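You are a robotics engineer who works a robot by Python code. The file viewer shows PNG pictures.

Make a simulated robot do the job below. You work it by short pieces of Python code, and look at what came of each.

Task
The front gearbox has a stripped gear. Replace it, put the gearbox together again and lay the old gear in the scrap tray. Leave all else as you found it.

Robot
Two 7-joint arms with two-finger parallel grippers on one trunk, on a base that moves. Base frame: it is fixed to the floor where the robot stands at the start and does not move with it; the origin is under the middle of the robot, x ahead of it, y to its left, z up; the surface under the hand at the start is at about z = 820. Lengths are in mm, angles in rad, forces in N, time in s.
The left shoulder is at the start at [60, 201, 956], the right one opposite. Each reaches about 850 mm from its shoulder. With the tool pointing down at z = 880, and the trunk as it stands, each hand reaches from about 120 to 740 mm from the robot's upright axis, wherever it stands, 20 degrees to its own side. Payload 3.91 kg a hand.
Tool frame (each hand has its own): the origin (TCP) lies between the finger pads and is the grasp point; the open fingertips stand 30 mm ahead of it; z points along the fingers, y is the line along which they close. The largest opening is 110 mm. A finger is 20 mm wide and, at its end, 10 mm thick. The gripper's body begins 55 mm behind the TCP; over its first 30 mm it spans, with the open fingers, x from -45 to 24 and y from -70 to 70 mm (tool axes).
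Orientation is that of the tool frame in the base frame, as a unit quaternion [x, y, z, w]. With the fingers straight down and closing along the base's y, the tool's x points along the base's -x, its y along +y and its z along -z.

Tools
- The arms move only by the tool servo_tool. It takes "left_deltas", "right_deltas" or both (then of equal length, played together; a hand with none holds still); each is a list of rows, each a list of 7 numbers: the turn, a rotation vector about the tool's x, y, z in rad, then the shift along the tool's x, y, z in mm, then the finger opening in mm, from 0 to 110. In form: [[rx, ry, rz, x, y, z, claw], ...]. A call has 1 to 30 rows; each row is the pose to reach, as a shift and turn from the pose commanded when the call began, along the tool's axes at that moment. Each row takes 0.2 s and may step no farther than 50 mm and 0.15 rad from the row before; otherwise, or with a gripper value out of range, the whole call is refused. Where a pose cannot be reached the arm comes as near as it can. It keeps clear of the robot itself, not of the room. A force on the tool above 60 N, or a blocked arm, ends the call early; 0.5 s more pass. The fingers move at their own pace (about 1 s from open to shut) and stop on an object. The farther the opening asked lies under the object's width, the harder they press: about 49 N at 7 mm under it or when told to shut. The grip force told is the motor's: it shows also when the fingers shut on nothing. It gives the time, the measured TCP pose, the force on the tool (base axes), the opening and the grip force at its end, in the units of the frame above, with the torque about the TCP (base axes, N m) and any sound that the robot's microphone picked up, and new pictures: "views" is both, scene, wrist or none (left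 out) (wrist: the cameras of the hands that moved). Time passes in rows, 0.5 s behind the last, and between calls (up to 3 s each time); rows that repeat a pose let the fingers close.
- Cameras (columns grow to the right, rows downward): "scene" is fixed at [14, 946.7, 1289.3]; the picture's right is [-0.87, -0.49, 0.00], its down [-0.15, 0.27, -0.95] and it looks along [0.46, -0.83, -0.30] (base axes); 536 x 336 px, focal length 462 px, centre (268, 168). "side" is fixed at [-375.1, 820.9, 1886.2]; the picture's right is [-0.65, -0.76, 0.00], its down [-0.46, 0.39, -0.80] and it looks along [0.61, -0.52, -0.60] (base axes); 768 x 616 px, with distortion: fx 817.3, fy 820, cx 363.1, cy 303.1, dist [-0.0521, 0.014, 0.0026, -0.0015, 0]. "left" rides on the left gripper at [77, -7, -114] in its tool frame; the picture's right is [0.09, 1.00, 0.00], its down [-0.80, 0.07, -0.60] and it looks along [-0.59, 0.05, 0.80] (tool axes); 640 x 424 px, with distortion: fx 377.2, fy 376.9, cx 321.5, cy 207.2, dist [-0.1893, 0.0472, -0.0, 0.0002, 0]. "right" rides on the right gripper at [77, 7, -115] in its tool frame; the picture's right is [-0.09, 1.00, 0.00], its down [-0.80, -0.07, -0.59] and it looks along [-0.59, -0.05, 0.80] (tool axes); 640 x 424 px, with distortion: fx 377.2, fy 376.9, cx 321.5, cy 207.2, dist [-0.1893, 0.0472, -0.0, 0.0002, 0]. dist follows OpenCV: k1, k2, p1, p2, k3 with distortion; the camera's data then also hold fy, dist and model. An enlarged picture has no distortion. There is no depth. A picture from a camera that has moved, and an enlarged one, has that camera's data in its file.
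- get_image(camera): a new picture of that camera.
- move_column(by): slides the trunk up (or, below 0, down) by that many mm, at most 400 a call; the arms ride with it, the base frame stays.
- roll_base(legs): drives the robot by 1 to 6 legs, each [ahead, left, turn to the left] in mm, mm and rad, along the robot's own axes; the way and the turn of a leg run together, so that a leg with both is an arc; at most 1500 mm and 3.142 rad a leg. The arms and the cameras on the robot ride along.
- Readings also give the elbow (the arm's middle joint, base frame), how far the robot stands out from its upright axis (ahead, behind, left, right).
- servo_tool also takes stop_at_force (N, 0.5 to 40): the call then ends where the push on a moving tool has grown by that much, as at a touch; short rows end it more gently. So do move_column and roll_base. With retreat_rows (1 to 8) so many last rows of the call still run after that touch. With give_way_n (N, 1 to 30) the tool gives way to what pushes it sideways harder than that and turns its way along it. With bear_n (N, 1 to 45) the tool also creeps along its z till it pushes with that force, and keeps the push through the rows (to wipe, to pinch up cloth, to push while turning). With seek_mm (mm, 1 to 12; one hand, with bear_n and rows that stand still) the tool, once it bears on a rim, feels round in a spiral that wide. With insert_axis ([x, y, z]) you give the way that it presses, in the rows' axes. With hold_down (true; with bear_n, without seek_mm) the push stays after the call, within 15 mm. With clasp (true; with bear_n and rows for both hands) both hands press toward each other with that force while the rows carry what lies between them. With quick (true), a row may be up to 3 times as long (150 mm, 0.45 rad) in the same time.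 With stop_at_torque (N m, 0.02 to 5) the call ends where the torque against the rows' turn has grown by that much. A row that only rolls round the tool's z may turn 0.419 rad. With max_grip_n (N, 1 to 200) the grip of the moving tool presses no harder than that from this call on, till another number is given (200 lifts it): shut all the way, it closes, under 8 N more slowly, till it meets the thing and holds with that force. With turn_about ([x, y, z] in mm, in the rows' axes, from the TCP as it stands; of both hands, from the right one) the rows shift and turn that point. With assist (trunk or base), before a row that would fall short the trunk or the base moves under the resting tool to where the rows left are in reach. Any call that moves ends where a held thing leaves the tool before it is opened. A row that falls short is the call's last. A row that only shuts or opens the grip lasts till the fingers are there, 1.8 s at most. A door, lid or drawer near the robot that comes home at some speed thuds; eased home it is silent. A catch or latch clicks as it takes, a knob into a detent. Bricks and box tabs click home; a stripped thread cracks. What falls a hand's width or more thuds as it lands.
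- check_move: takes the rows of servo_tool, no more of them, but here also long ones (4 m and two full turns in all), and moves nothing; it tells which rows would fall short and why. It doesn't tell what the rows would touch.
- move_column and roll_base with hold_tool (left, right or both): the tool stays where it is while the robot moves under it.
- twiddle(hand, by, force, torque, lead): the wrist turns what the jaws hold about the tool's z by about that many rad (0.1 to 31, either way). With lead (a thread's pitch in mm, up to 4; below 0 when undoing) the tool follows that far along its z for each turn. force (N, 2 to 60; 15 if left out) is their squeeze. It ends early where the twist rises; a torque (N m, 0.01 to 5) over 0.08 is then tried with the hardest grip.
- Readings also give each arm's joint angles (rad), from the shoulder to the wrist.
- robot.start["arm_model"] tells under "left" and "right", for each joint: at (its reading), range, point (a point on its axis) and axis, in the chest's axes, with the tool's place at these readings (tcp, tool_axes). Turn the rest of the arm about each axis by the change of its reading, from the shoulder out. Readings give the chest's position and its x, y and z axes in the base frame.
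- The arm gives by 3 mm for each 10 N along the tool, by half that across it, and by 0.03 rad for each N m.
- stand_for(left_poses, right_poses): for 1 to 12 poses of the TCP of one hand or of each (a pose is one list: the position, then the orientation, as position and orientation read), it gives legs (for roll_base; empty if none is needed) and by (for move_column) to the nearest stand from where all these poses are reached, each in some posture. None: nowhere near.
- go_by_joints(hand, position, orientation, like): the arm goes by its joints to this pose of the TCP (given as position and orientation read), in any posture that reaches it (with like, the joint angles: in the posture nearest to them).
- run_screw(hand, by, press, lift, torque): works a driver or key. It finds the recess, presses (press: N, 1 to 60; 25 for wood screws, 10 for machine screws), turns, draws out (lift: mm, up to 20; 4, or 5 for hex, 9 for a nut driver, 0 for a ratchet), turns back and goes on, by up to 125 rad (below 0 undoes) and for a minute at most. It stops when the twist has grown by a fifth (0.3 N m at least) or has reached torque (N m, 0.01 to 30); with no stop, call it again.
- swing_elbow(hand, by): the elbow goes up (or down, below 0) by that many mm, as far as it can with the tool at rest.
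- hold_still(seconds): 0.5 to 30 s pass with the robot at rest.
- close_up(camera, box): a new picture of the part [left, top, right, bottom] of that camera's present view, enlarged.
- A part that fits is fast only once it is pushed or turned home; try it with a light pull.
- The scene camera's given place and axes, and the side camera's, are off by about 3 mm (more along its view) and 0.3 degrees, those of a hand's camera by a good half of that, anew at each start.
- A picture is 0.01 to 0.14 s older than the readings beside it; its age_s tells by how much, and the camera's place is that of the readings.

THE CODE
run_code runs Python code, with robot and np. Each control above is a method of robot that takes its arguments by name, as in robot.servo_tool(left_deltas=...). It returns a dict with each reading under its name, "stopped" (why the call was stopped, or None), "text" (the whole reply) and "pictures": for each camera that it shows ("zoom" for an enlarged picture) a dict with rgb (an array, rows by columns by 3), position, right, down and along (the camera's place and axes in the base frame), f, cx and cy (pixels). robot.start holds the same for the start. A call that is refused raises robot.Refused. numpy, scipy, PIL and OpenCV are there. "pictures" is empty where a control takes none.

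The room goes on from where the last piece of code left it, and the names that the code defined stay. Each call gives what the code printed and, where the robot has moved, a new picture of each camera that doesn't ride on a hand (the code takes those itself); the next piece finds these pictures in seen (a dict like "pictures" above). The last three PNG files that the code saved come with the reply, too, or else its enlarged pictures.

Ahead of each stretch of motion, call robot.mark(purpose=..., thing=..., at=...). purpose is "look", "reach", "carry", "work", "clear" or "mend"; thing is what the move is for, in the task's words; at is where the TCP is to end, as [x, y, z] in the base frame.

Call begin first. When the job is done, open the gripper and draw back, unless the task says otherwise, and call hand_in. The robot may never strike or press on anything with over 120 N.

Request:
begin()

```text
The code runs in /workdir/runs/start0.
t: 0.0
left_position: [387.1, 218.2, 1026.6]
left_orientation: [0.0, 1.0, 0.0, -0.001]
left_wrist_force: [0.3, -0.2, 1.4]
left_torque: [-0.01, -0.02, 0.02]
left_opening: 110.2
left_finger_force: 0.0
left_joint angles: [-0.201, 0.094, 0.037, 1.709, -0.347, 1.433, 0.302]
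left_elbow: [91.8, 310.5, 1275.0]
right_position: [440.6, -61.7, 989.8]
right_orientation: [0.0, 1.0, 0.0, 0.0]
right_wrist_force: [0.7, 0.3, -0.1]
right_torque: [0.01, 0.0, 0.02]
right_opening: 110.1
right_finger_force: 0.1
right_joint angles: [-0.452, 0.457, 0.08, 1.529, -0.346, 1.353, 0.637]
right_elbow: [195.3, -242.1, 1262.9]
trunk travel left (down, up): [-400.0, 190.0]
robot x, y, heading: [-1.6, -0.7, 0.003]
stands out: [493.0, 287.0, 381.0, 315.0]
chest position: [1.1, 0.4, 955.7]
chest axes: [[1.0, 0.0, -0.0015], [0.0, 1.0, -0.0004], [0.0015, 0.0004, 1.0]]
at 0 s; pictures: scene, side
```

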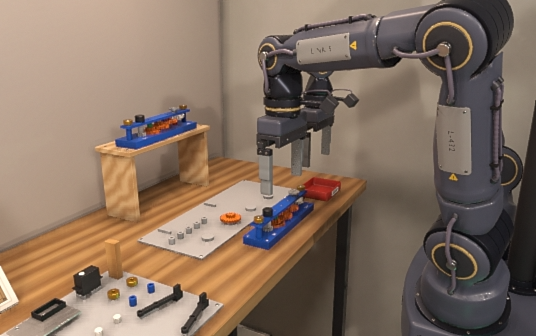

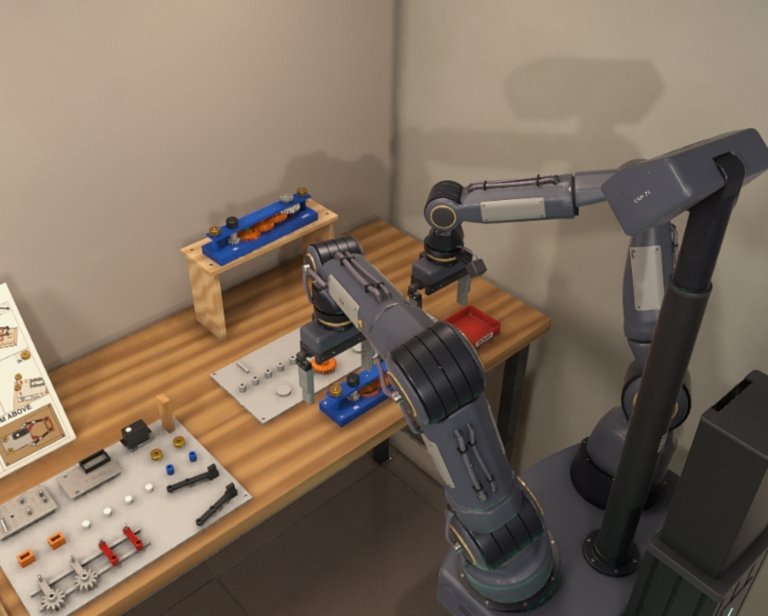

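```python
from PIL import Image
import json
print(robot.start.keys())
print(robot.start['arm_model'])
def save(p,name): Image.fromarray(p['rgb']).save(name)
r=robot.close_up(camera='scene',box=[220,160,360,260]); save(r['pictures']['zoom'],'a.png'); print(r['text'])
r=robot.get_image(camera='left'); save(r['pictures']['left'],'b.png');print(r['text'])
r=robot.get_image(camera='right'); save(r['pictures']['right'],'c.png');print(r['text'])
```

```text
dict_keys(['stopped', 'text', 't', 'left_position', 'left_orientation', 'left_wrist_force', 'left_torque', 'left_opening', 'left_finger_force', 'left_joint angles', 'left_elbow', 'right_position', 'right_orientation', 'right_wrist_force', 'right_torque', 'right_opening', 'right_finger_force', 'right_joint angles', 'right_elbow', 'trunk travel left (down, up)', 'robot x, y, heading', 'stands out', 'chest position', 'chest axes', 'pictures', 'arm_model'])
{'left': {'at': [-0.20089, 0.09495, 0.037, 1.70833, -0.3468, 1.43239, 0.30229], 'range': [[-2.25147, 2.25147], [-1.46608, 2.05949], [-2.56563, 2.56563], [0.03491, 2.6529], [-2.86234, 2.86234], [-2.00713, 2.00713], [-3.00197, 3.00197]], 'point': [[58.8, 145.9, -150.8], [58.5, 201.1, 0.4], [67.8, 233.8, 95.9], [89.4, 310.3, 318.8], [183.9, 280.9, 305.2], [384.5, 218.3, 276.3], [384.7, 218.3, 206.3]], 'axis': [[-0.0014, 0.3426, 0.9395], [0.2001, 0.9206, -0.3354], [-0.0914, -0.3232, -0.9419], [0.236, 0.9119, -0.3358], [-0.9458, 0.2949, 0.1361], [0.2978, 0.9546, 0.001], [-0.0021, -0.0004, 1.0]], 'slides': [False, False, False, False, False, False, False], 'tcp': [384.9, 218.4, 71.3], 'tool_axes': [[-1.0, 0.0001, -0.0021], [0.0001, 1.0, 0.0004], [0.0021, 0.0004, -1.0]]}, 'right': {'at': [-0.45239, 0.45797, 0.08029, 1.52821, -0.34523, 1.35228, 0.63652], 'range': [[-2.25147, 2.25147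], [-1.46608, 2.05949], [-2.56563, 2.56563], [0.03491, 2.6529], [-2.86234, 2.86234], [-2.00713, 2.00713], [-3.00197, 3.00197]], 'point': [[58.8, -146.5, -150.9], [58.5, -201.8, 0.2], [98.7, -214.6, 92.5], [192.5, -244.5, 307.6], [270.9, -186.6, 286.2], [437.6, -63.5, 240.6], [437.7, -63.4, 170.6]], 'axis': [[0.0014, 0.3433, -0.9393], [-0.4376, 0.8448, 0.308], [0.3962, -0.1264, 0.9094], [-0.5009, 0.8003, 0.3295], [0.7856, 0.5802, -0.2149], [-0.5943, 0.8043, -0.0012], [0.0023, 0.0003, -1.0]], 'slides': [False, False, False, False, False, False, False], 'tcp': [438.0, -63.4, 35.6], 'tool_axes': [[-1.0, 0.0002, -0.0023], [0.0002, 1.0, 0.0002], [0.0023, 0.0003, -1.0]]}}
3.36 times; it has an f, cx and cy of its own
taken
taken
at 0 s; pictures: a.png, b.png, c.png
```

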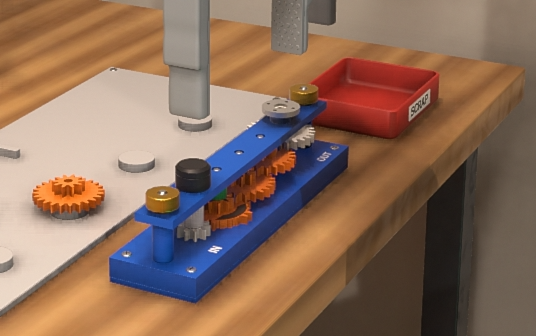

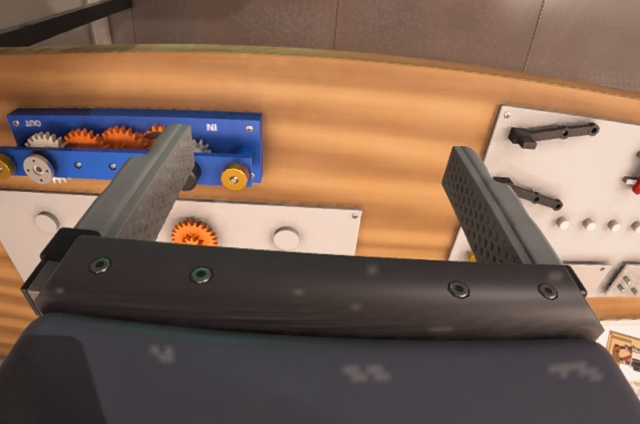

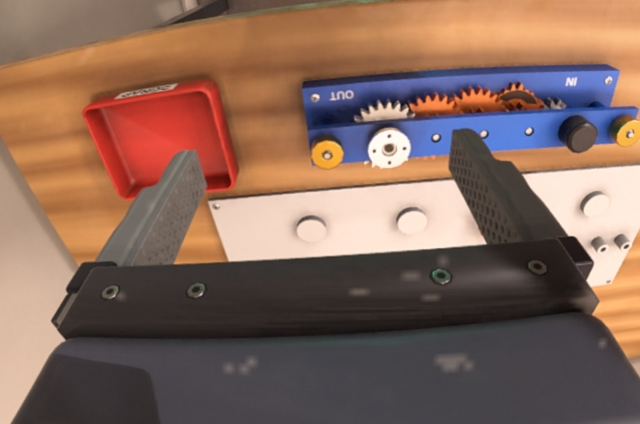

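```python
def zoom(cam,box,name):
    r=robot.close_up(camera=cam,box=box); p=r['pictures']['zoom']; save(p,name); print(r['text'], {k:(np.round(v,4) if k!='rgb' else v.shape) for k,v in p.items() if not isinstance(v,str)}); return p
z1=zoom('right',[290,50,470,180],'a.png')
z2=zoom('right',[460,50,640,180],'b.png')
z3=zoom('scene',[240,180,320,252],'c.png')
```

```text
3.00 times; it has an f, cx and cy of its own {'position': array([ 364. ,  -55.2, 1104.8]), 'right': array([ 0.088 ,  0.9961, -0.0024]), 'down': array([ 0.8013, -0.0693,  0.5942]), 'along': array([ 0.5917, -0.0541, -0.8043]), 'f': np.float64(1130.8), 'cx': np.float64(130.9), 'cy': np.float64(504.1), 'age_s': np.float64(0.117), 'rgb': (422, 640, 3)}
2.64 times; it has an f, cx and cy of its own {'position': array([ 364. ,  -55.2, 1104.8]), 'right': array([ 0.088 ,  0.9961, -0.0024]), 'down': array([ 0.8013, -0.0693,  0.5942]), 'along': array([ 0.5917, -0.0541, -0.8043]), 'f': np.float64(995.0), 'cx': np.float64(-370.0), 'cy': np.float64(496.1), 'age_s': np.float64(0.117), 'rgb': (422, 640, 3)}
4.67 times; it has an f, cx and cy of its own {'position': array([  14. ,  946.7, 1289.3]), 'right': array([-0.8744, -0.4852,  0.    ]), 'down': array([-0.1474,  0.2656, -0.9528]), 'along': array([ 0.4623, -0.8331, -0.3037]), 'f': np.float64(2154.0), 'cx': np.float64(212.0), 'cy': np.float64(-56.0), 'age_s': np.float64(0.105), 'rgb': (336, 536, 3)}
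at 0 s; pictures: a.png, b.png, c.png
```

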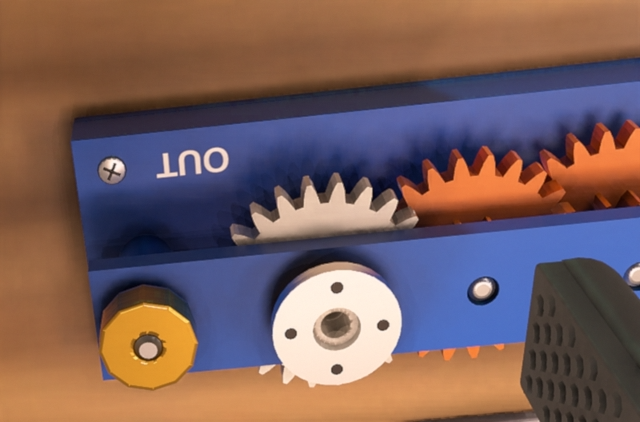

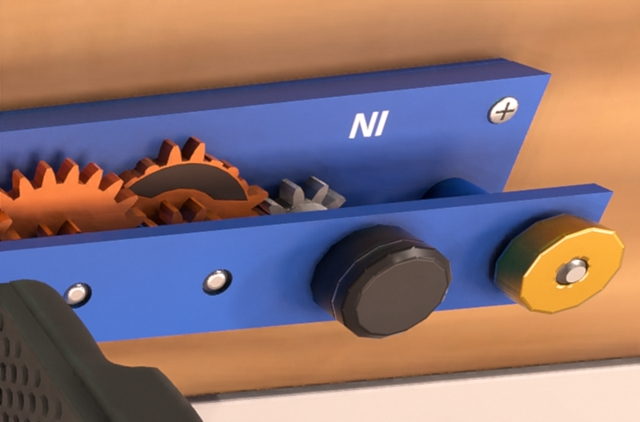

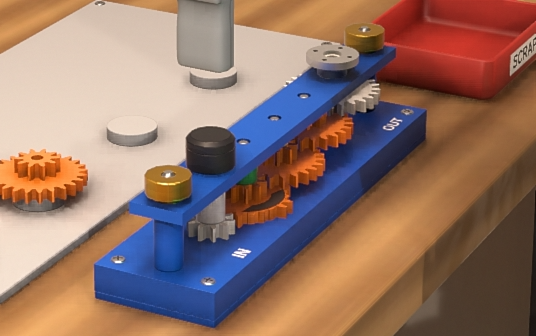

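```python
z4=zoom('scene',[105,95,205,160],'a.png')
z5=zoom('scene',[135,180,275,268],'b.png')
z6=zoom('side',[195,170,335,280],'c.png')
```

```text
5.17 times; it has an f, cx and cy of its own {'position': array([  14. ,  946.7, 1289.3]), 'right': array([-0.8744, -0.4852,  0.    ]), 'down': array([-0.1474,  0.2656, -0.9528]), 'along': array([ 0.4623, -0.8331, -0.3037]), 'f': np.float64(2386.0), 'cx': np.float64(852.1), 'cy': np.float64(377.4), 'age_s': np.float64(0.105), 'rgb': (336, 536, 3)}
3.82 times; it has an f, cx and cy of its own {'position': array([  14. ,  946.7, 1289.3]), 'right': array([-0.8744, -0.4852,  0.    ]), 'down': array([-0.1474,  0.2656, -0.9528]), 'along': array([ 0.4623, -0.8331, -0.3037]), 'f': np.float64(1762.4), 'cx': np.float64(508.5), 'cy': np.float64(-45.8), 'age_s': np.float64(0.105), 'rgb': (336, 536, 3)}
5.46 times; it has an f, cx and cy of its own {'position': array([-375.1,  820.9, 1886.2]), 'right': array([-0.6474, -0.7621,  0.    ]), 'down': array([-0.4563,  0.3877, -0.8009]), 'along': array([ 0.6104, -0.5185, -0.5988]), 'f': np.float64(4465.8), 'cx': np.float64(921.5), 'cy': np.float64(734.2), 'age_s': np.float64(0.117), 'rgb': (614, 768, 3)}
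at 0 s; pictures: a.png, b.png, c.png
```

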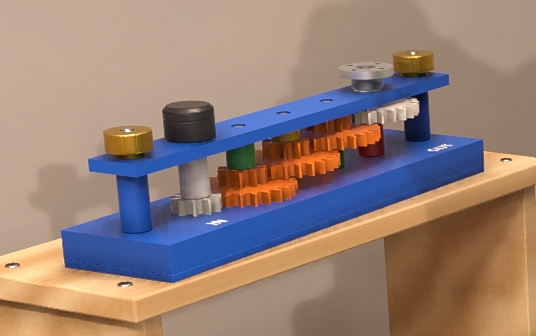

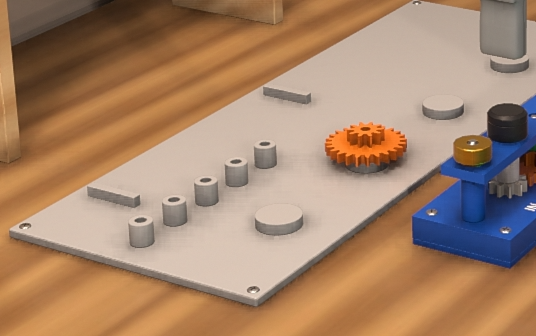

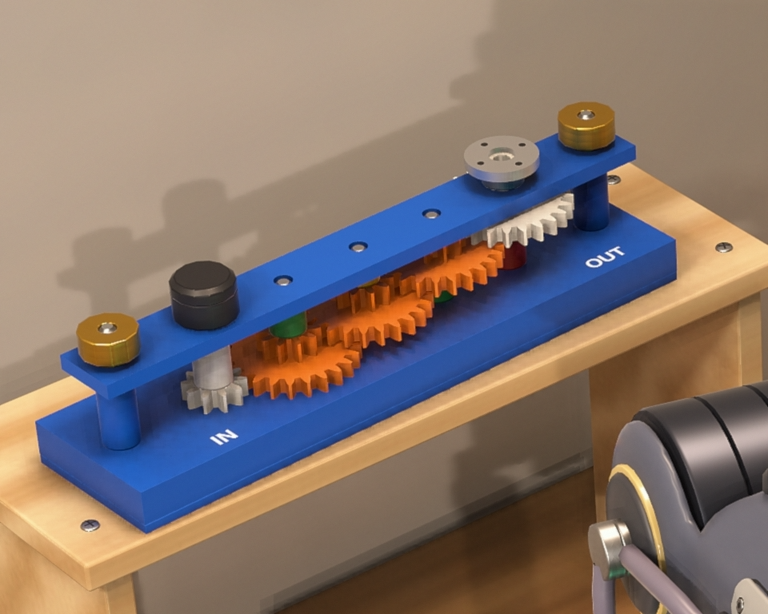

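```python
z7=zoom('side',[205,315,395,440],'a.png')
z8=zoom('side',[0,280,130,480],'b.png')
z9=zoom('left',[0,90,290,280],'c.png')
```

```text
4.04 times; it has an f, cx and cy of its own {'position': array([-375.1,  820.9, 1886.2]), 'right': array([-0.6474, -0.7621,  0.    ]), 'down': array([-0.4563,  0.3877, -0.8009]), 'along': array([ 0.6104, -0.5185, -0.5988]), 'f': np.float64(3298.9), 'cx': np.float64(639.0), 'cy': np.float64(7.7), 'age_s': np.float64(0.117), 'rgb': (614, 768, 3)}
3.05 times; it has an f, cx and cy of its own {'position': array([-375.1,  820.9, 1886.2]), 'right': array([-0.6474, -0.7621,  0.    ]), 'down': array([-0.4563,  0.3877, -0.8009]), 'along': array([ 0.6104, -0.5185, -0.5988]), 'f': np.float64(2495.8), 'cx': np.float64(1271.7), 'cy': np.float64(72.2), 'age_s': np.float64(0.117), 'rgb': (614, 768, 3)}
1.83 times; it has an f, cx and cy of its own {'position': array([ 310.9,  211.8, 1139.2]), 'right': array([-0.0891,  0.996 , -0.002 ]), 'down': array([0.8007, 0.0728, 0.5947]), 'along': array([ 0.5925,  0.0515, -0.8039]), 'f': np.float64(690.4), 'cx': np.float64(697.7), 'cy': np.float64(260.1), 'age_s': np.float64(0.122), 'rgb': (422, 640, 3)}
at 0 s; pictures: a.png, b.png, c.png
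```

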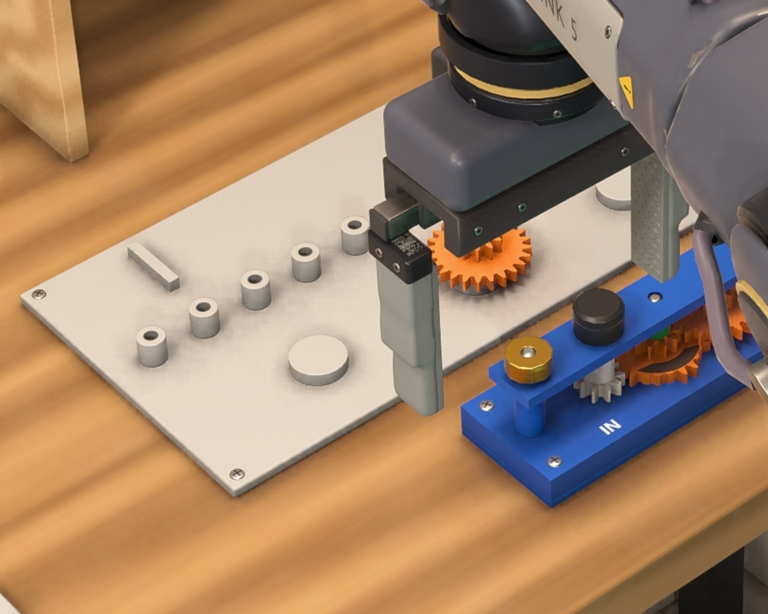

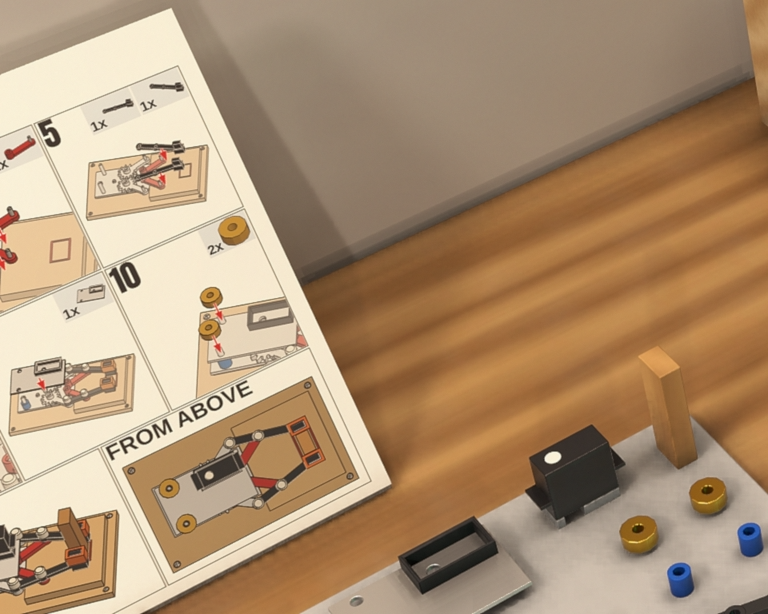

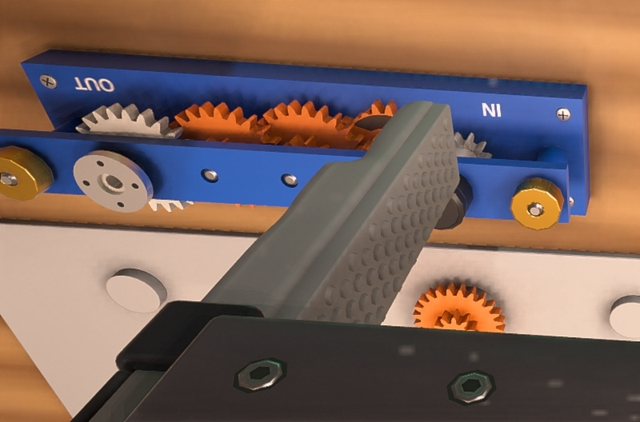

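```python
def zoomup(cam,box,name,k=2):
    r=robot.close_up(camera=cam,box=box); p=r['pictures']['zoom']
    im=Image.fromarray(p['rgb']); im=im.resize((im.width*k,im.height*k),Image.LANCZOS); im.save(name); print(r['text']); return p
za=zoomup('scene',[112,100,200,155],'a.png')
zb=zoomup('scene',[236,184,324,250],'b.png')
zc=zoomup('side',[200,180,325,275],'c.png')
```

```text
6.09 times; it has an f, cx and cy of its own
5.09 times; it has an f, cx and cy of its own
6.12 times; it has an f, cx and cy of its own
at 0 s; pictures: a.png, b.png, c.png
```

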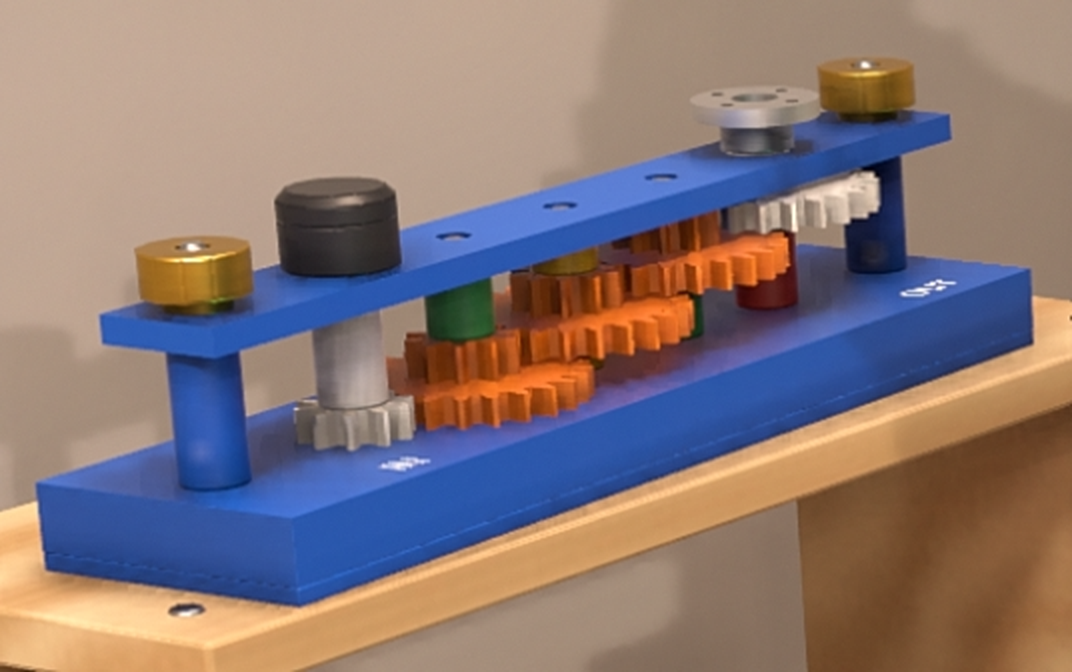

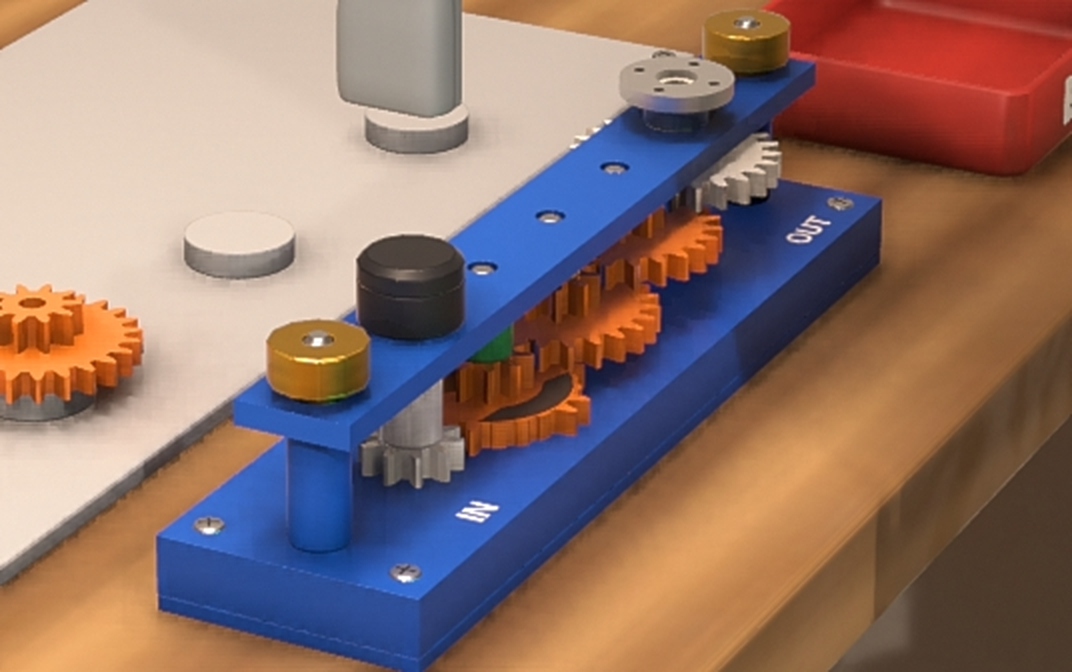

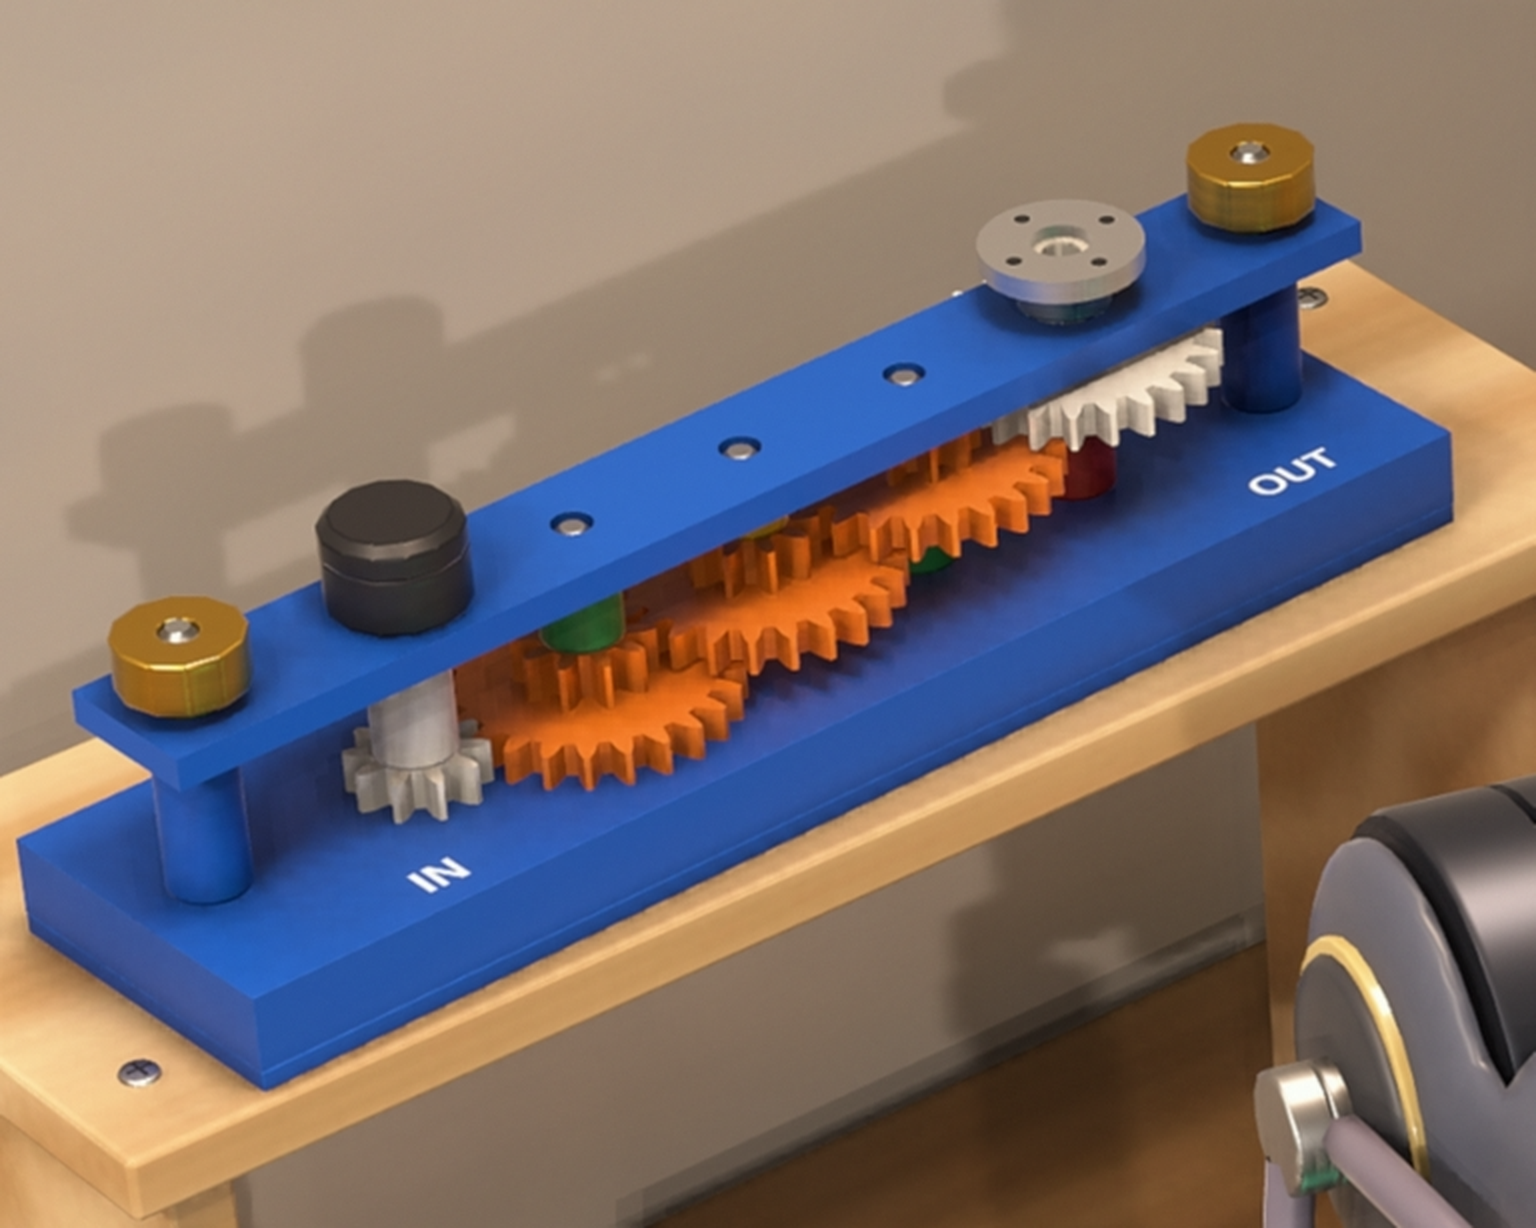

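```python
import cv2
from scipy.spatial.transform import Rotation as Rot
from scipy.optimize import least_squares
np.set_printoptions(precision=2,suppress=True,linewidth=160)
def ray(p,uv):
    u,v=uv
    if 'dist' in p and p['dist'] is not None:
        K=np.array([[p['f'],0,p['cx']],[0,p.get('fy',p['f']),p['cy']],[0,0,1.]])
        x,y=cv2.undistortPoints(np.array([[[u,v]]],float),K,np.array(p['dist'],float))[0,0]
    else: x,y=(u-p['cx'])/p['f'],(v-p['cy'])/p['f']
    d=x*np.array(p['right'])+y*np.array(p['down'])+np.array(p['along'])
    return np.array(p['position'],float),d/np.linalg.norm(d)
def tri(obs):
    A=np.zeros((3,3));b=np.zeros(3);R=[ray(*o) for o in obs]
    for o,d in R:
        M=np.eye(3)-np.outer(d,d);A+=M;b+=M@o
    X=np.linalg.solve(A,b)
    return X,[round(float(np.linalg.norm(np.cross(X-o,d))),1) for o,d in R]
def onz(p,uv,z):
    o,d=ray(p,uv);return o+d*(z-o[2])/d[2]
def proj(p,X):
    X=np.atleast_2d(X)-np.array(p['position']);c=np.stack([X@np.array(p['right']),X@np.array(p['down']),X@np.array(p['along'])],1)
    if 'dist' in p and p['dist'] is not None:
        K=np.array([[p['f'],0,p['cx']],[0,p.get('fy',p['f']),p['cy']],[0,0,1.]])
        return cv2.projectPoints(c,np.zeros(3),np.zeros(3),K,np.array(p['dist'],float))[0][:,0]
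    return np.stack([p['cx']+p['f']*c[:,0]/c[:,2],p['cy']+p['f']*c[:,1]/c[:,2]],1)
h=lambda a,b:(a/2,b/2)
F={'nutIN':[(z2,(572,271)),(z9,(536,209)),(zb,h(318,341)),(z7,(528,352))],
'nutOUT':[(z1,(147,347)),(z9,(8,179)),(zb,h(746,22))],
'flange':[(z1,(337,326)),(z9,(111,182)),(zb,h(677,78))],
'knob':[(z2,(390,296)),(zb,h(410,256)),(z7,(599,304))],
'p1':[(z2,(217,281)),(zb,h(483,268)),(z7,(655,297))],
'p2':[(z2,(77,294)),(z9,(289,180)),(zb,h(550,216))],
'p3':[(z1,(483,290)),(z9,(210,176)),(zb,h(614,168))],
'scrIN':[(z2,(503,110)),(z9,(563,114)),(zb,h(404,572)),(z7,(554,461))],
'scrOUT':[(z1,(111,170)),(z9,(47,81)),(zb,h(840,203))],
'newgear':[(z5,(365,129)),(z7,(481,238))],
'disc0':[(z5,(278,214)),(z7,(319,355))],
'disc2':[(z5,(442,103)),(seen['scene'] if 0 else z9,(136,290))],
't0':[(z5,(141,220)),(z7,(151,335))],
't1':[(z5,(174,200)),(z7,(204,306))],
't2':[(z5,(206,181)),(z7,(255,278))],
't3':[(z5,(236,162)),(z7,(305,251))],
't4':[(z5,(265,145)),(z7,(355,225))],
'matA':[(z5,(253,289)),(z7,(237,473))],
'matB':[(z5,(25,226)),(z7,(39,294))],
}
for k,v in F.items(): print(k,*tri(v))
print(robot.start['pictures']['side'].keys())
```

```text
nutIN [478.58 156.14 885.36] [0.7, 1.5, 2.4, 3.5]
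nutOUT [480.33 -62.86 887.79] [1.4, 0.1, 1.4]
flange [479.35 -21.93 886.37] [1.6, 0.4, 1.2]
knob [480.27 113.96 888.86] [0.8, 2.8, 3.2]
p1 [479.93  81.01 874.18] [0.8, 3.1, 3.2]
p2 [478.97  45.64 874.45] [1.4, 0.3, 1.2]
p3 [479.62  11.85 874.68] [1.4, 0.1, 1.4]
scrIN [454.68 161.55 839.59] [0.9, 1.8, 2.3, 3.6]
scrOUT [456.8  -69.62 841.58] [2.1, 0.5, 2.0]
newgear [586.38 102.21 851.6 ] [1.3, 1.3]
disc0 [582.73 200.71 836.6 ] [2.1, 2.1]
disc2 [ 688.6  -181.21  737.97] [12.8, 12.8]
t0 [637.5  256.38 843.78] [2.4, 2.4]
t1 [638.74 225.88 843.18] [2.4, 2.4]
t2 [638.97 196.31 843.35] [2.7, 2.7]
t3 [638.72 167.35 844.22] [2.6, 2.6]
t4 [639.04 137.47 843.85] [2.6, 2.6]
matA [548.76 270.8  830.38] [2.4, 2.4]
matB [710.76 273.25 829.47] [2.2, 2.2]
dict_keys(['position', 'right', 'down', 'along', 'f', 'cx', 'cy', 'fy', 'dist', 'model', 'age_s', 'rgb'])
at 0 s; pictures: none, as the robot has not moved
```

```python
import pickle,os
state=dict(robot.start)
def pose(hand,s=None):
    s=s or state
    return np.array(s[hand+'_position'],float),Rot.from_quat(s[hand+'_orientation'])
def tiles(cam,boxes=None):
    if boxes is None:
        boxes=[[x,y,x+200,y+132] for y in (0,75,150) for x in (0,110,220,330,440)]
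    out=[]
    for b in boxes: out.append(robot.close_up(camera=cam,box=b)['pictures']['zoom'])
    return out
V={}
def snap(name,cam,boxes=None):
    V[name]=dict(cam=cam,full=robot.get_image(camera=cam)['pictures'][cam],tiles=tiles(cam,boxes),pose=pose(cam) if cam in('left','right') else None)
    return V[name]
snap('L0','left',[[x,y,x+130,y+86] for y in (90,135,180) for x in (0,80,160,240)]+[[420,130,550,216]]);
snap('R0','right',[[x,y,x+130,y+86] for y in (60,110,180) for x in (200,280,350,430,510)]);
pr=V['R0']['full']
for uv in [(84,104),(213,80),(238,188),(122,201)]: print('tray rim',onz(pr,uv,845))
for uv in [(311,229),(412,221),(596,204)]: print('disc',onz(pr,uv,835))
for uv in [(88,188),(139,199),(264,89),(310,97)]: print('rail',onz(z5,uv,835))
print('rail side',onz(z7,(132,244),835),onz(z7,(176,282),835))
RB=Rot.from_matrix(np.array([[0,1,0],[1,0,0],[0,0,-1.]]).T)
R0=Rot.from_quat([0,1,0,0])
def rel(hand,P,R,claw,base=None):
    p0,r0=base or pose(hand)
    return list(map(float,np.r_[(r0.inv()*R).as_rotvec(),r0.inv().apply(np.array(P,float)-p0),claw]))
pts=[(480,114,950),(480,114,908),(480,-63,905),(480,-170,880),(690,150,865),(640,256,865),(585,0,865)]
print(robot.check_move(left_deltas=[rel('left',p,RB,40) for p in pts])['text'])
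def campose(hand,P,R):
    p0,r0=pose(hand,robot.start); f=V['L0' if hand=='left' else 'R0']['full']
    q=dict(f); T=R*r0.inv()
    q['position']=np.array(P)+T.apply(np.array(f['position'])-p0)
    for k in('right','down','along'): q[k]=T.apply(f[k])
    return q
Pobs=np.array([305,-150,1040.]);Robs=Rot.from_euler('z',42,degrees=True)*Rot.from_euler('y',-25,degrees=True)*R0
q=campose('right',Pobs,Robs);print(q['position'],Robs.as_matrix())
print(proj(q,[(480,156,880),(480,80,850),(480,-63,880),(585,100,840),(585,-50,840),(690,150,840)]))
print(robot.check_move(right_deltas=[rel('right',Pobs,Robs,110)])['text'])
```

```text
tray rim [ 440.34 -247.    845.  ]
tray rim [ 436.95 -139.33  845.  ]
tray rim [ 529.28 -140.29  845.  ]
tray rim [ 532.82 -250.19  845.  ]
disc [586.77 -85.29 835.  ]
disc [585.5    8.56 835.  ]
disc [581.85 195.84 835.  ]
rail [702.03 226.22 835.  ]
rail [665.32 223.14 835.  ]
rail [704.46  47.37 835.  ]
rail [668.6   43.91 835.  ]
rail side [709.81 222.38 835.  ] [672.83 221.67 835.  ]
left hand would fall short: row 3, 4, 5 (row 3: the arm would meet the other arm; short by 95.0 mm and 0.0 rad; another posture of the arm reaches the last pose; with assist the robot looks for a place from which the rows are in reach)
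[ 212.94 -224.14 1111.85] [[-0.67 -0.67  0.31]
 [-0.61  0.74  0.28]
 [-0.42 -0.   -0.91]]
[[419.29 210.59]
 [377.12 174.07]
 [280.25 154.55]
 [336.43 204.86]
 [246.25 173.46]
 [320.55 236.62]]
every row is in reach
at 0 s; pictures: scene, side, 044_zoom.png, 045_zoom.png, 046_zoom.png
```

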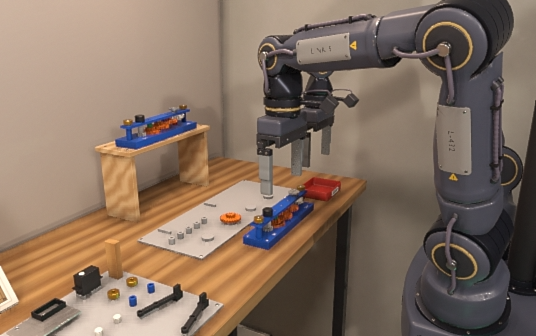

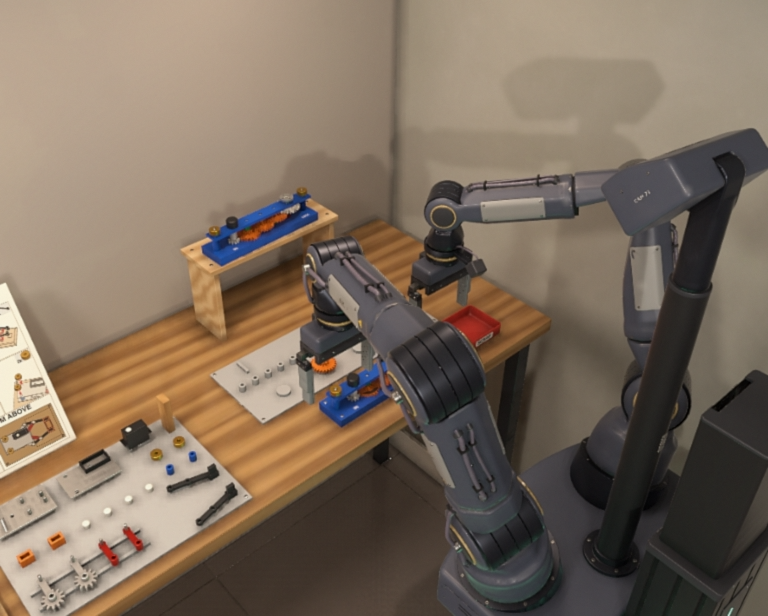

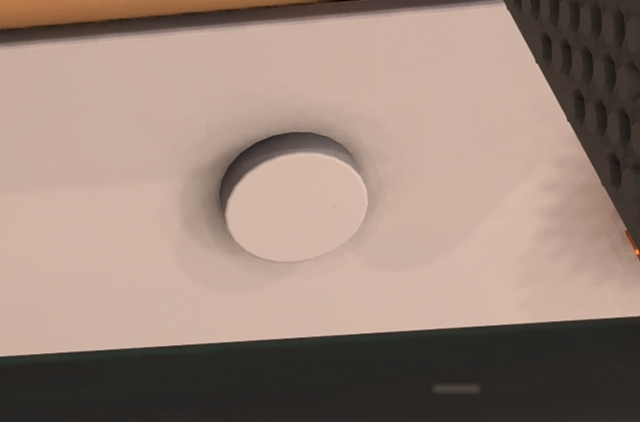

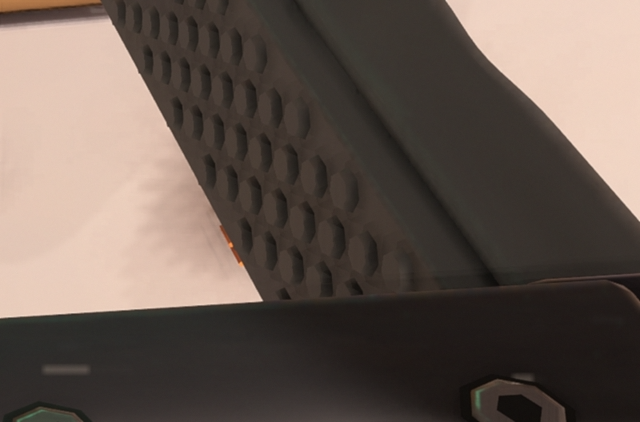

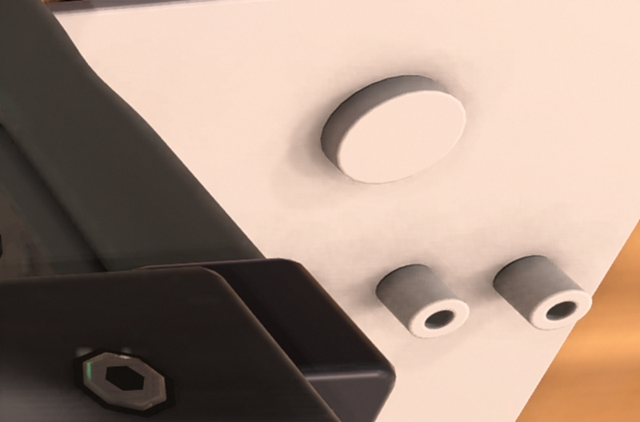

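```python
from scipy.spatial.transform import Slerp
LOG=[]
def upd(r,show=True):
    global state
    state={**state,**{k:v for k,v in r.items() if k not in('pictures',)}}
    LOG.append({k:v for k,v in r.items() if k!='pictures'})
    if show:
        p,R=pose('left')
        print('t',r.get('t'),'stop',r.get('stopped'),'P',p,'rot',np.round((R*RB.inv()).as_rotvec(),4).tolist(),'F',r.get('left_wrist_force'),'T',r.get('left_torque'),'open',r.get('left_opening'),'grip',r.get('left_finger_force'))
        known=set(robot.start.keys())
        ex={k:v for k,v in r.items() if k not in known}
        if ex: print('   ',ex)
    return r
def line(hand,P,R,c0,c1,n):
    p0,r0=pose(hand); sl=Slerp([0,1],Rot.concatenate([r0,R])); rows=[]
    for i in range(1,n+1):
        t=i/n; s=t*t*(3-2*t)
        rows.append(rel(hand,p0+(np.array(P)-p0)*s,sl(s),c0+(c1-c0)*s))
    return rows
robot.mark(purpose='reach',thing='input knob of the front gearbox',at=[480,114,955])
L=line('left',(480,114,955),RB,110,42,18)
Rr=line('right',Pobs,Robs,110,110,13); Rr+= [Rr[-1]]*5
print(robot.check_move(left_deltas=L,right_deltas=Rr)['text'])
r=upd(robot.servo_tool(left_deltas=L,right_deltas=Rr)); print(r['text'])
snap('L1','left',[[x,y,x+130,y+86] for y in (0,45,90,135,180) for x in (200,260,320)]+[[x,y,x+130,y+86] for y in (0,70,140,190) for x in (0,100,420,510)])
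snap('R1','right',[[x,y,x+107,y+70] for y in (120,150,185) for x in (220,280,340,380)])
save(V['L1']['full'],'a.png');save(V['R1']['full'],'b.png')
```

```text
every row is in reach
t 4.8 stop None P [480.7 114.8 955.5] rot [0.0, -0.0028, 0.0] F [-0.9, 0.1, -0.2] T [0.01, -0.04, -0.04] open 42.1 grip 0.1
    {"left joints allow a turn about the tool's z of": [2.269, -5.061], "right joints allow a turn about the tool's z of": [4.189, -3.665]}
t: 4.8
left_position: [480.7, 114.8, 955.5]
left_orientation: [0.707, 0.707, 0.001, 0.001]
left_wrist_force: [-0.9, 0.1, -0.2]
left_torque: [0.01, -0.04, -0.04]
left_opening: 42.1
left_finger_force: 0.1
left_joint angles: [-0.164, 0.518, 0.264, 1.506, -0.468, 1.307, -1.002]
left_elbow: [224.5, 276.8, 1242.4]
right_position: [303.7, -151.8, 1040.8]
right_orientation: [-0.349, 0.911, 0.079, 0.203]
right_wrist_force: [0.2, -0.1, 0.4]
right_torque: [-0.02, 0.01, 0.01]
right_opening: 110.1
right_finger_force: 0.1
right_joint angles: [-0.396, -0.326, 0.038, 2.101, -0.182, 1.096, -0.293]
right_elbow: [-40.2, -349.4, 1239.7]
left joints allow a turn about the tool's z of: [2.269, -5.061]
right joints allow a turn about the tool's z of: [4.189, -3.665]
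trunk travel left (down, up): [-400.0, 190.0]
robot x, y, heading: [-1.6, -0.7, 0.003]
stands out: [537.0, 287.0, 350.0, 423.0]
chest position: [1.3, -0.7, 957.4]
chest axes: [[1.0, 0.0, -0.0012], [0.0, 1.0, 0.0003], [0.0012, -0.0003, 1.0]]
at 5 s; pictures: scene, side, a.png, b.png
```

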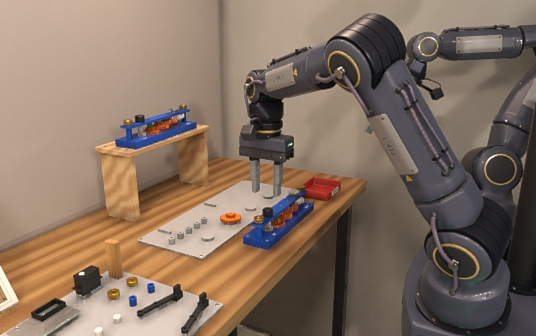

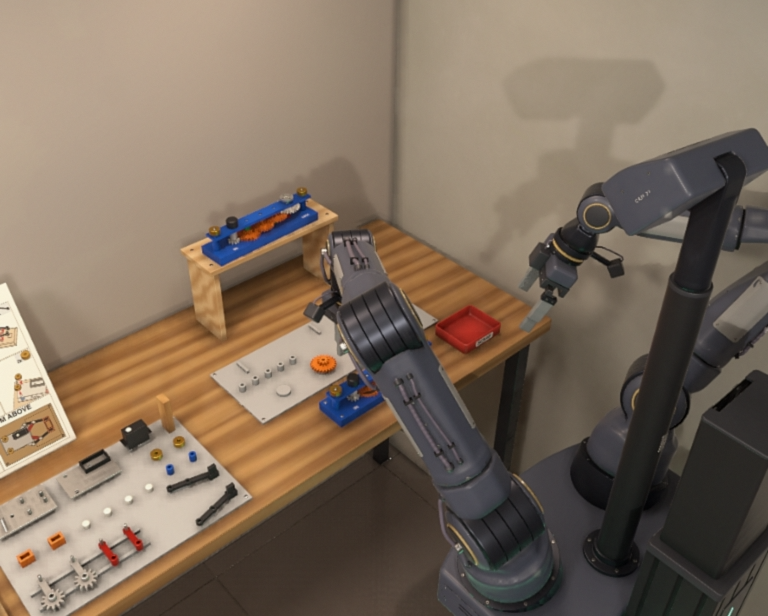

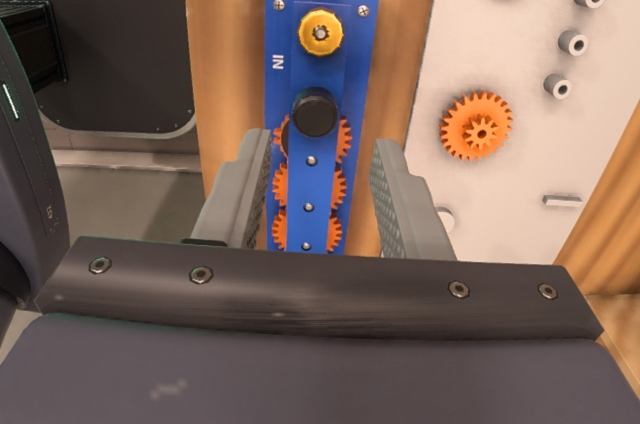

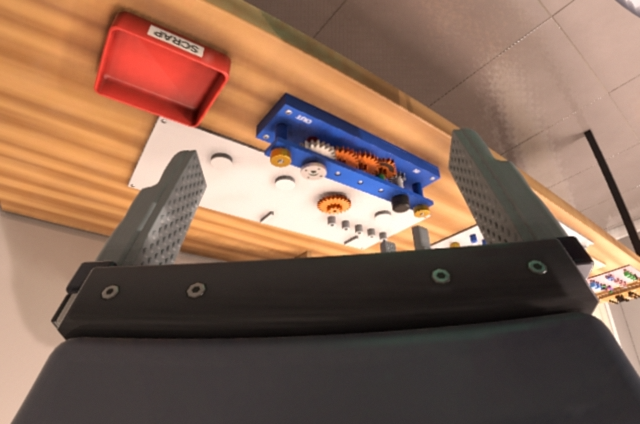

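```python
from PIL import ImageDraw
CAL={c:np.zeros(6) for c in('left','right','scene','side')}
def corr(p,d):
    q=dict(p); M=np.stack([p['right'],p['down'],p['along']],1).astype(float)
    q['position']=np.array(p['position'])+M@d[3:]
    M2=M@Rot.from_rotvec(d[:3]).as_matrix()
    q['right'],q['down'],q['along']=M2.T
    return q
def cpic(v,p):
    return corr(p,CAL[v['cam']]+v.get('adj',0))
def ortho(v,c,size,s=10,size_y=None):
    # top-down patch: picture right = base +x, picture up = base +y
    c=np.array(c,float); sy=size_y or size
    nx,ny=int(size*s),int(sy*s)
    gx=(np.arange(nx)-(nx-1)/2)/s; gy=-(np.arange(ny)-(ny-1)/2)/s
    X=np.stack(np.broadcast_arrays(c[0]+gx[None,:],c[1]+gy[:,None],c[2]),-1).reshape(-1,3)
    out=np.zeros((ny,nx,3),np.uint8); done=np.zeros((ny,nx),bool)
    ts=[cpic(v,t) for t in v['tiles']]
    def sc(t):
        u=proj(t,c)[0];H,W=t['rgb'].shape[:2]; return max(abs(u[0]/W-.5),abs(u[1]/H-.5))
    for t in sorted(ts,key=sc)+[cpic(v,v['full'])]:
        uv=proj(t,X).reshape(ny,nx,2).astype(np.float32)-np.float32(PIX0);H,W=t['rgb'].shape[:2]
        ok=(uv[...,0]>=1)&(uv[...,0]<W-2)&(uv[...,1]>=1)&(uv[...,1]<H-2)&~done
        if ok.any():
            im=cv2.remap(np.ascontiguousarray(t['rgb']),uv[...,0],uv[...,1],cv2.INTER_CUBIC); out[ok]=im[ok]; done|=ok
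        if done.all(): break
    return out
PIX0=0.0
def sheet(items,name,cols=6,size=16,s=12,tick=2):
    n=int(size*s); rows=(len(items)+cols-1)//cols
    S=Image.new('RGB',(cols*(n+4),rows*(n+4)),'white')
    for i,it in enumerate(items):
        lab,v,c=it[:3]
        im=Image.fromarray(ortho(V[v],c,size,s)); d=ImageDraw.Draw(im); m=(n-1)/2
        for k in np.arange(-size//2//tick*tick,size/2+.1,tick):
            d.point([(m+k*s,m),(m,m+k*s),(m+k*s+1,m),(m,m+k*s+1),(m+k*s,m+1),(m+1,m+k*s)],fill=(0,255,0))
        for rr in (it[3] if len(it)>3 else []):
            for a in np.arange(0,6.283,6.283/48): d.point([(m+rr*s*np.cos(a),m+rr*s*np.sin(a))],fill=(255,0,255))
        d.text((2,2),lab+' '+v,fill=(255,255,0)); S.paste(im,((i%cols)*(n+4),(i//cols)*(n+4)))
    S.save(name)
G={'nutIN':(479,156,886),'nutOUT':(480,-63,887),'flange':(479.5,-22,886.5),'p1':(480,80,874),'p2':(479.5,46,874),'p3':(479.6,12,874.5),'scrIN':(455,162,840.5),'scrIN2':(504,162,840.5),'scrOUT':(456.5,-69.5,841),'newgear':(586,102,850),'t3':(638,167,843),'t4':(638,137,843)}
items=[(k,v,G[k]) for k in ['nutIN','p1','p2','p3','scrIN','scrIN2'] for v in('L0','L1','R0','R1')]
sheet(items,'a.png',cols=8,size=14,s=13)
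items=[(k,v,G[k]) for k in ['nutOUT','flange','scrOUT','newgear','t3','t4'] for v in('L0','L1','R0','R1')]
sheet(items,'b.png',cols=8,size=14,s=13)
```

```text
at 5 s; pictures: a.png, b.png
```

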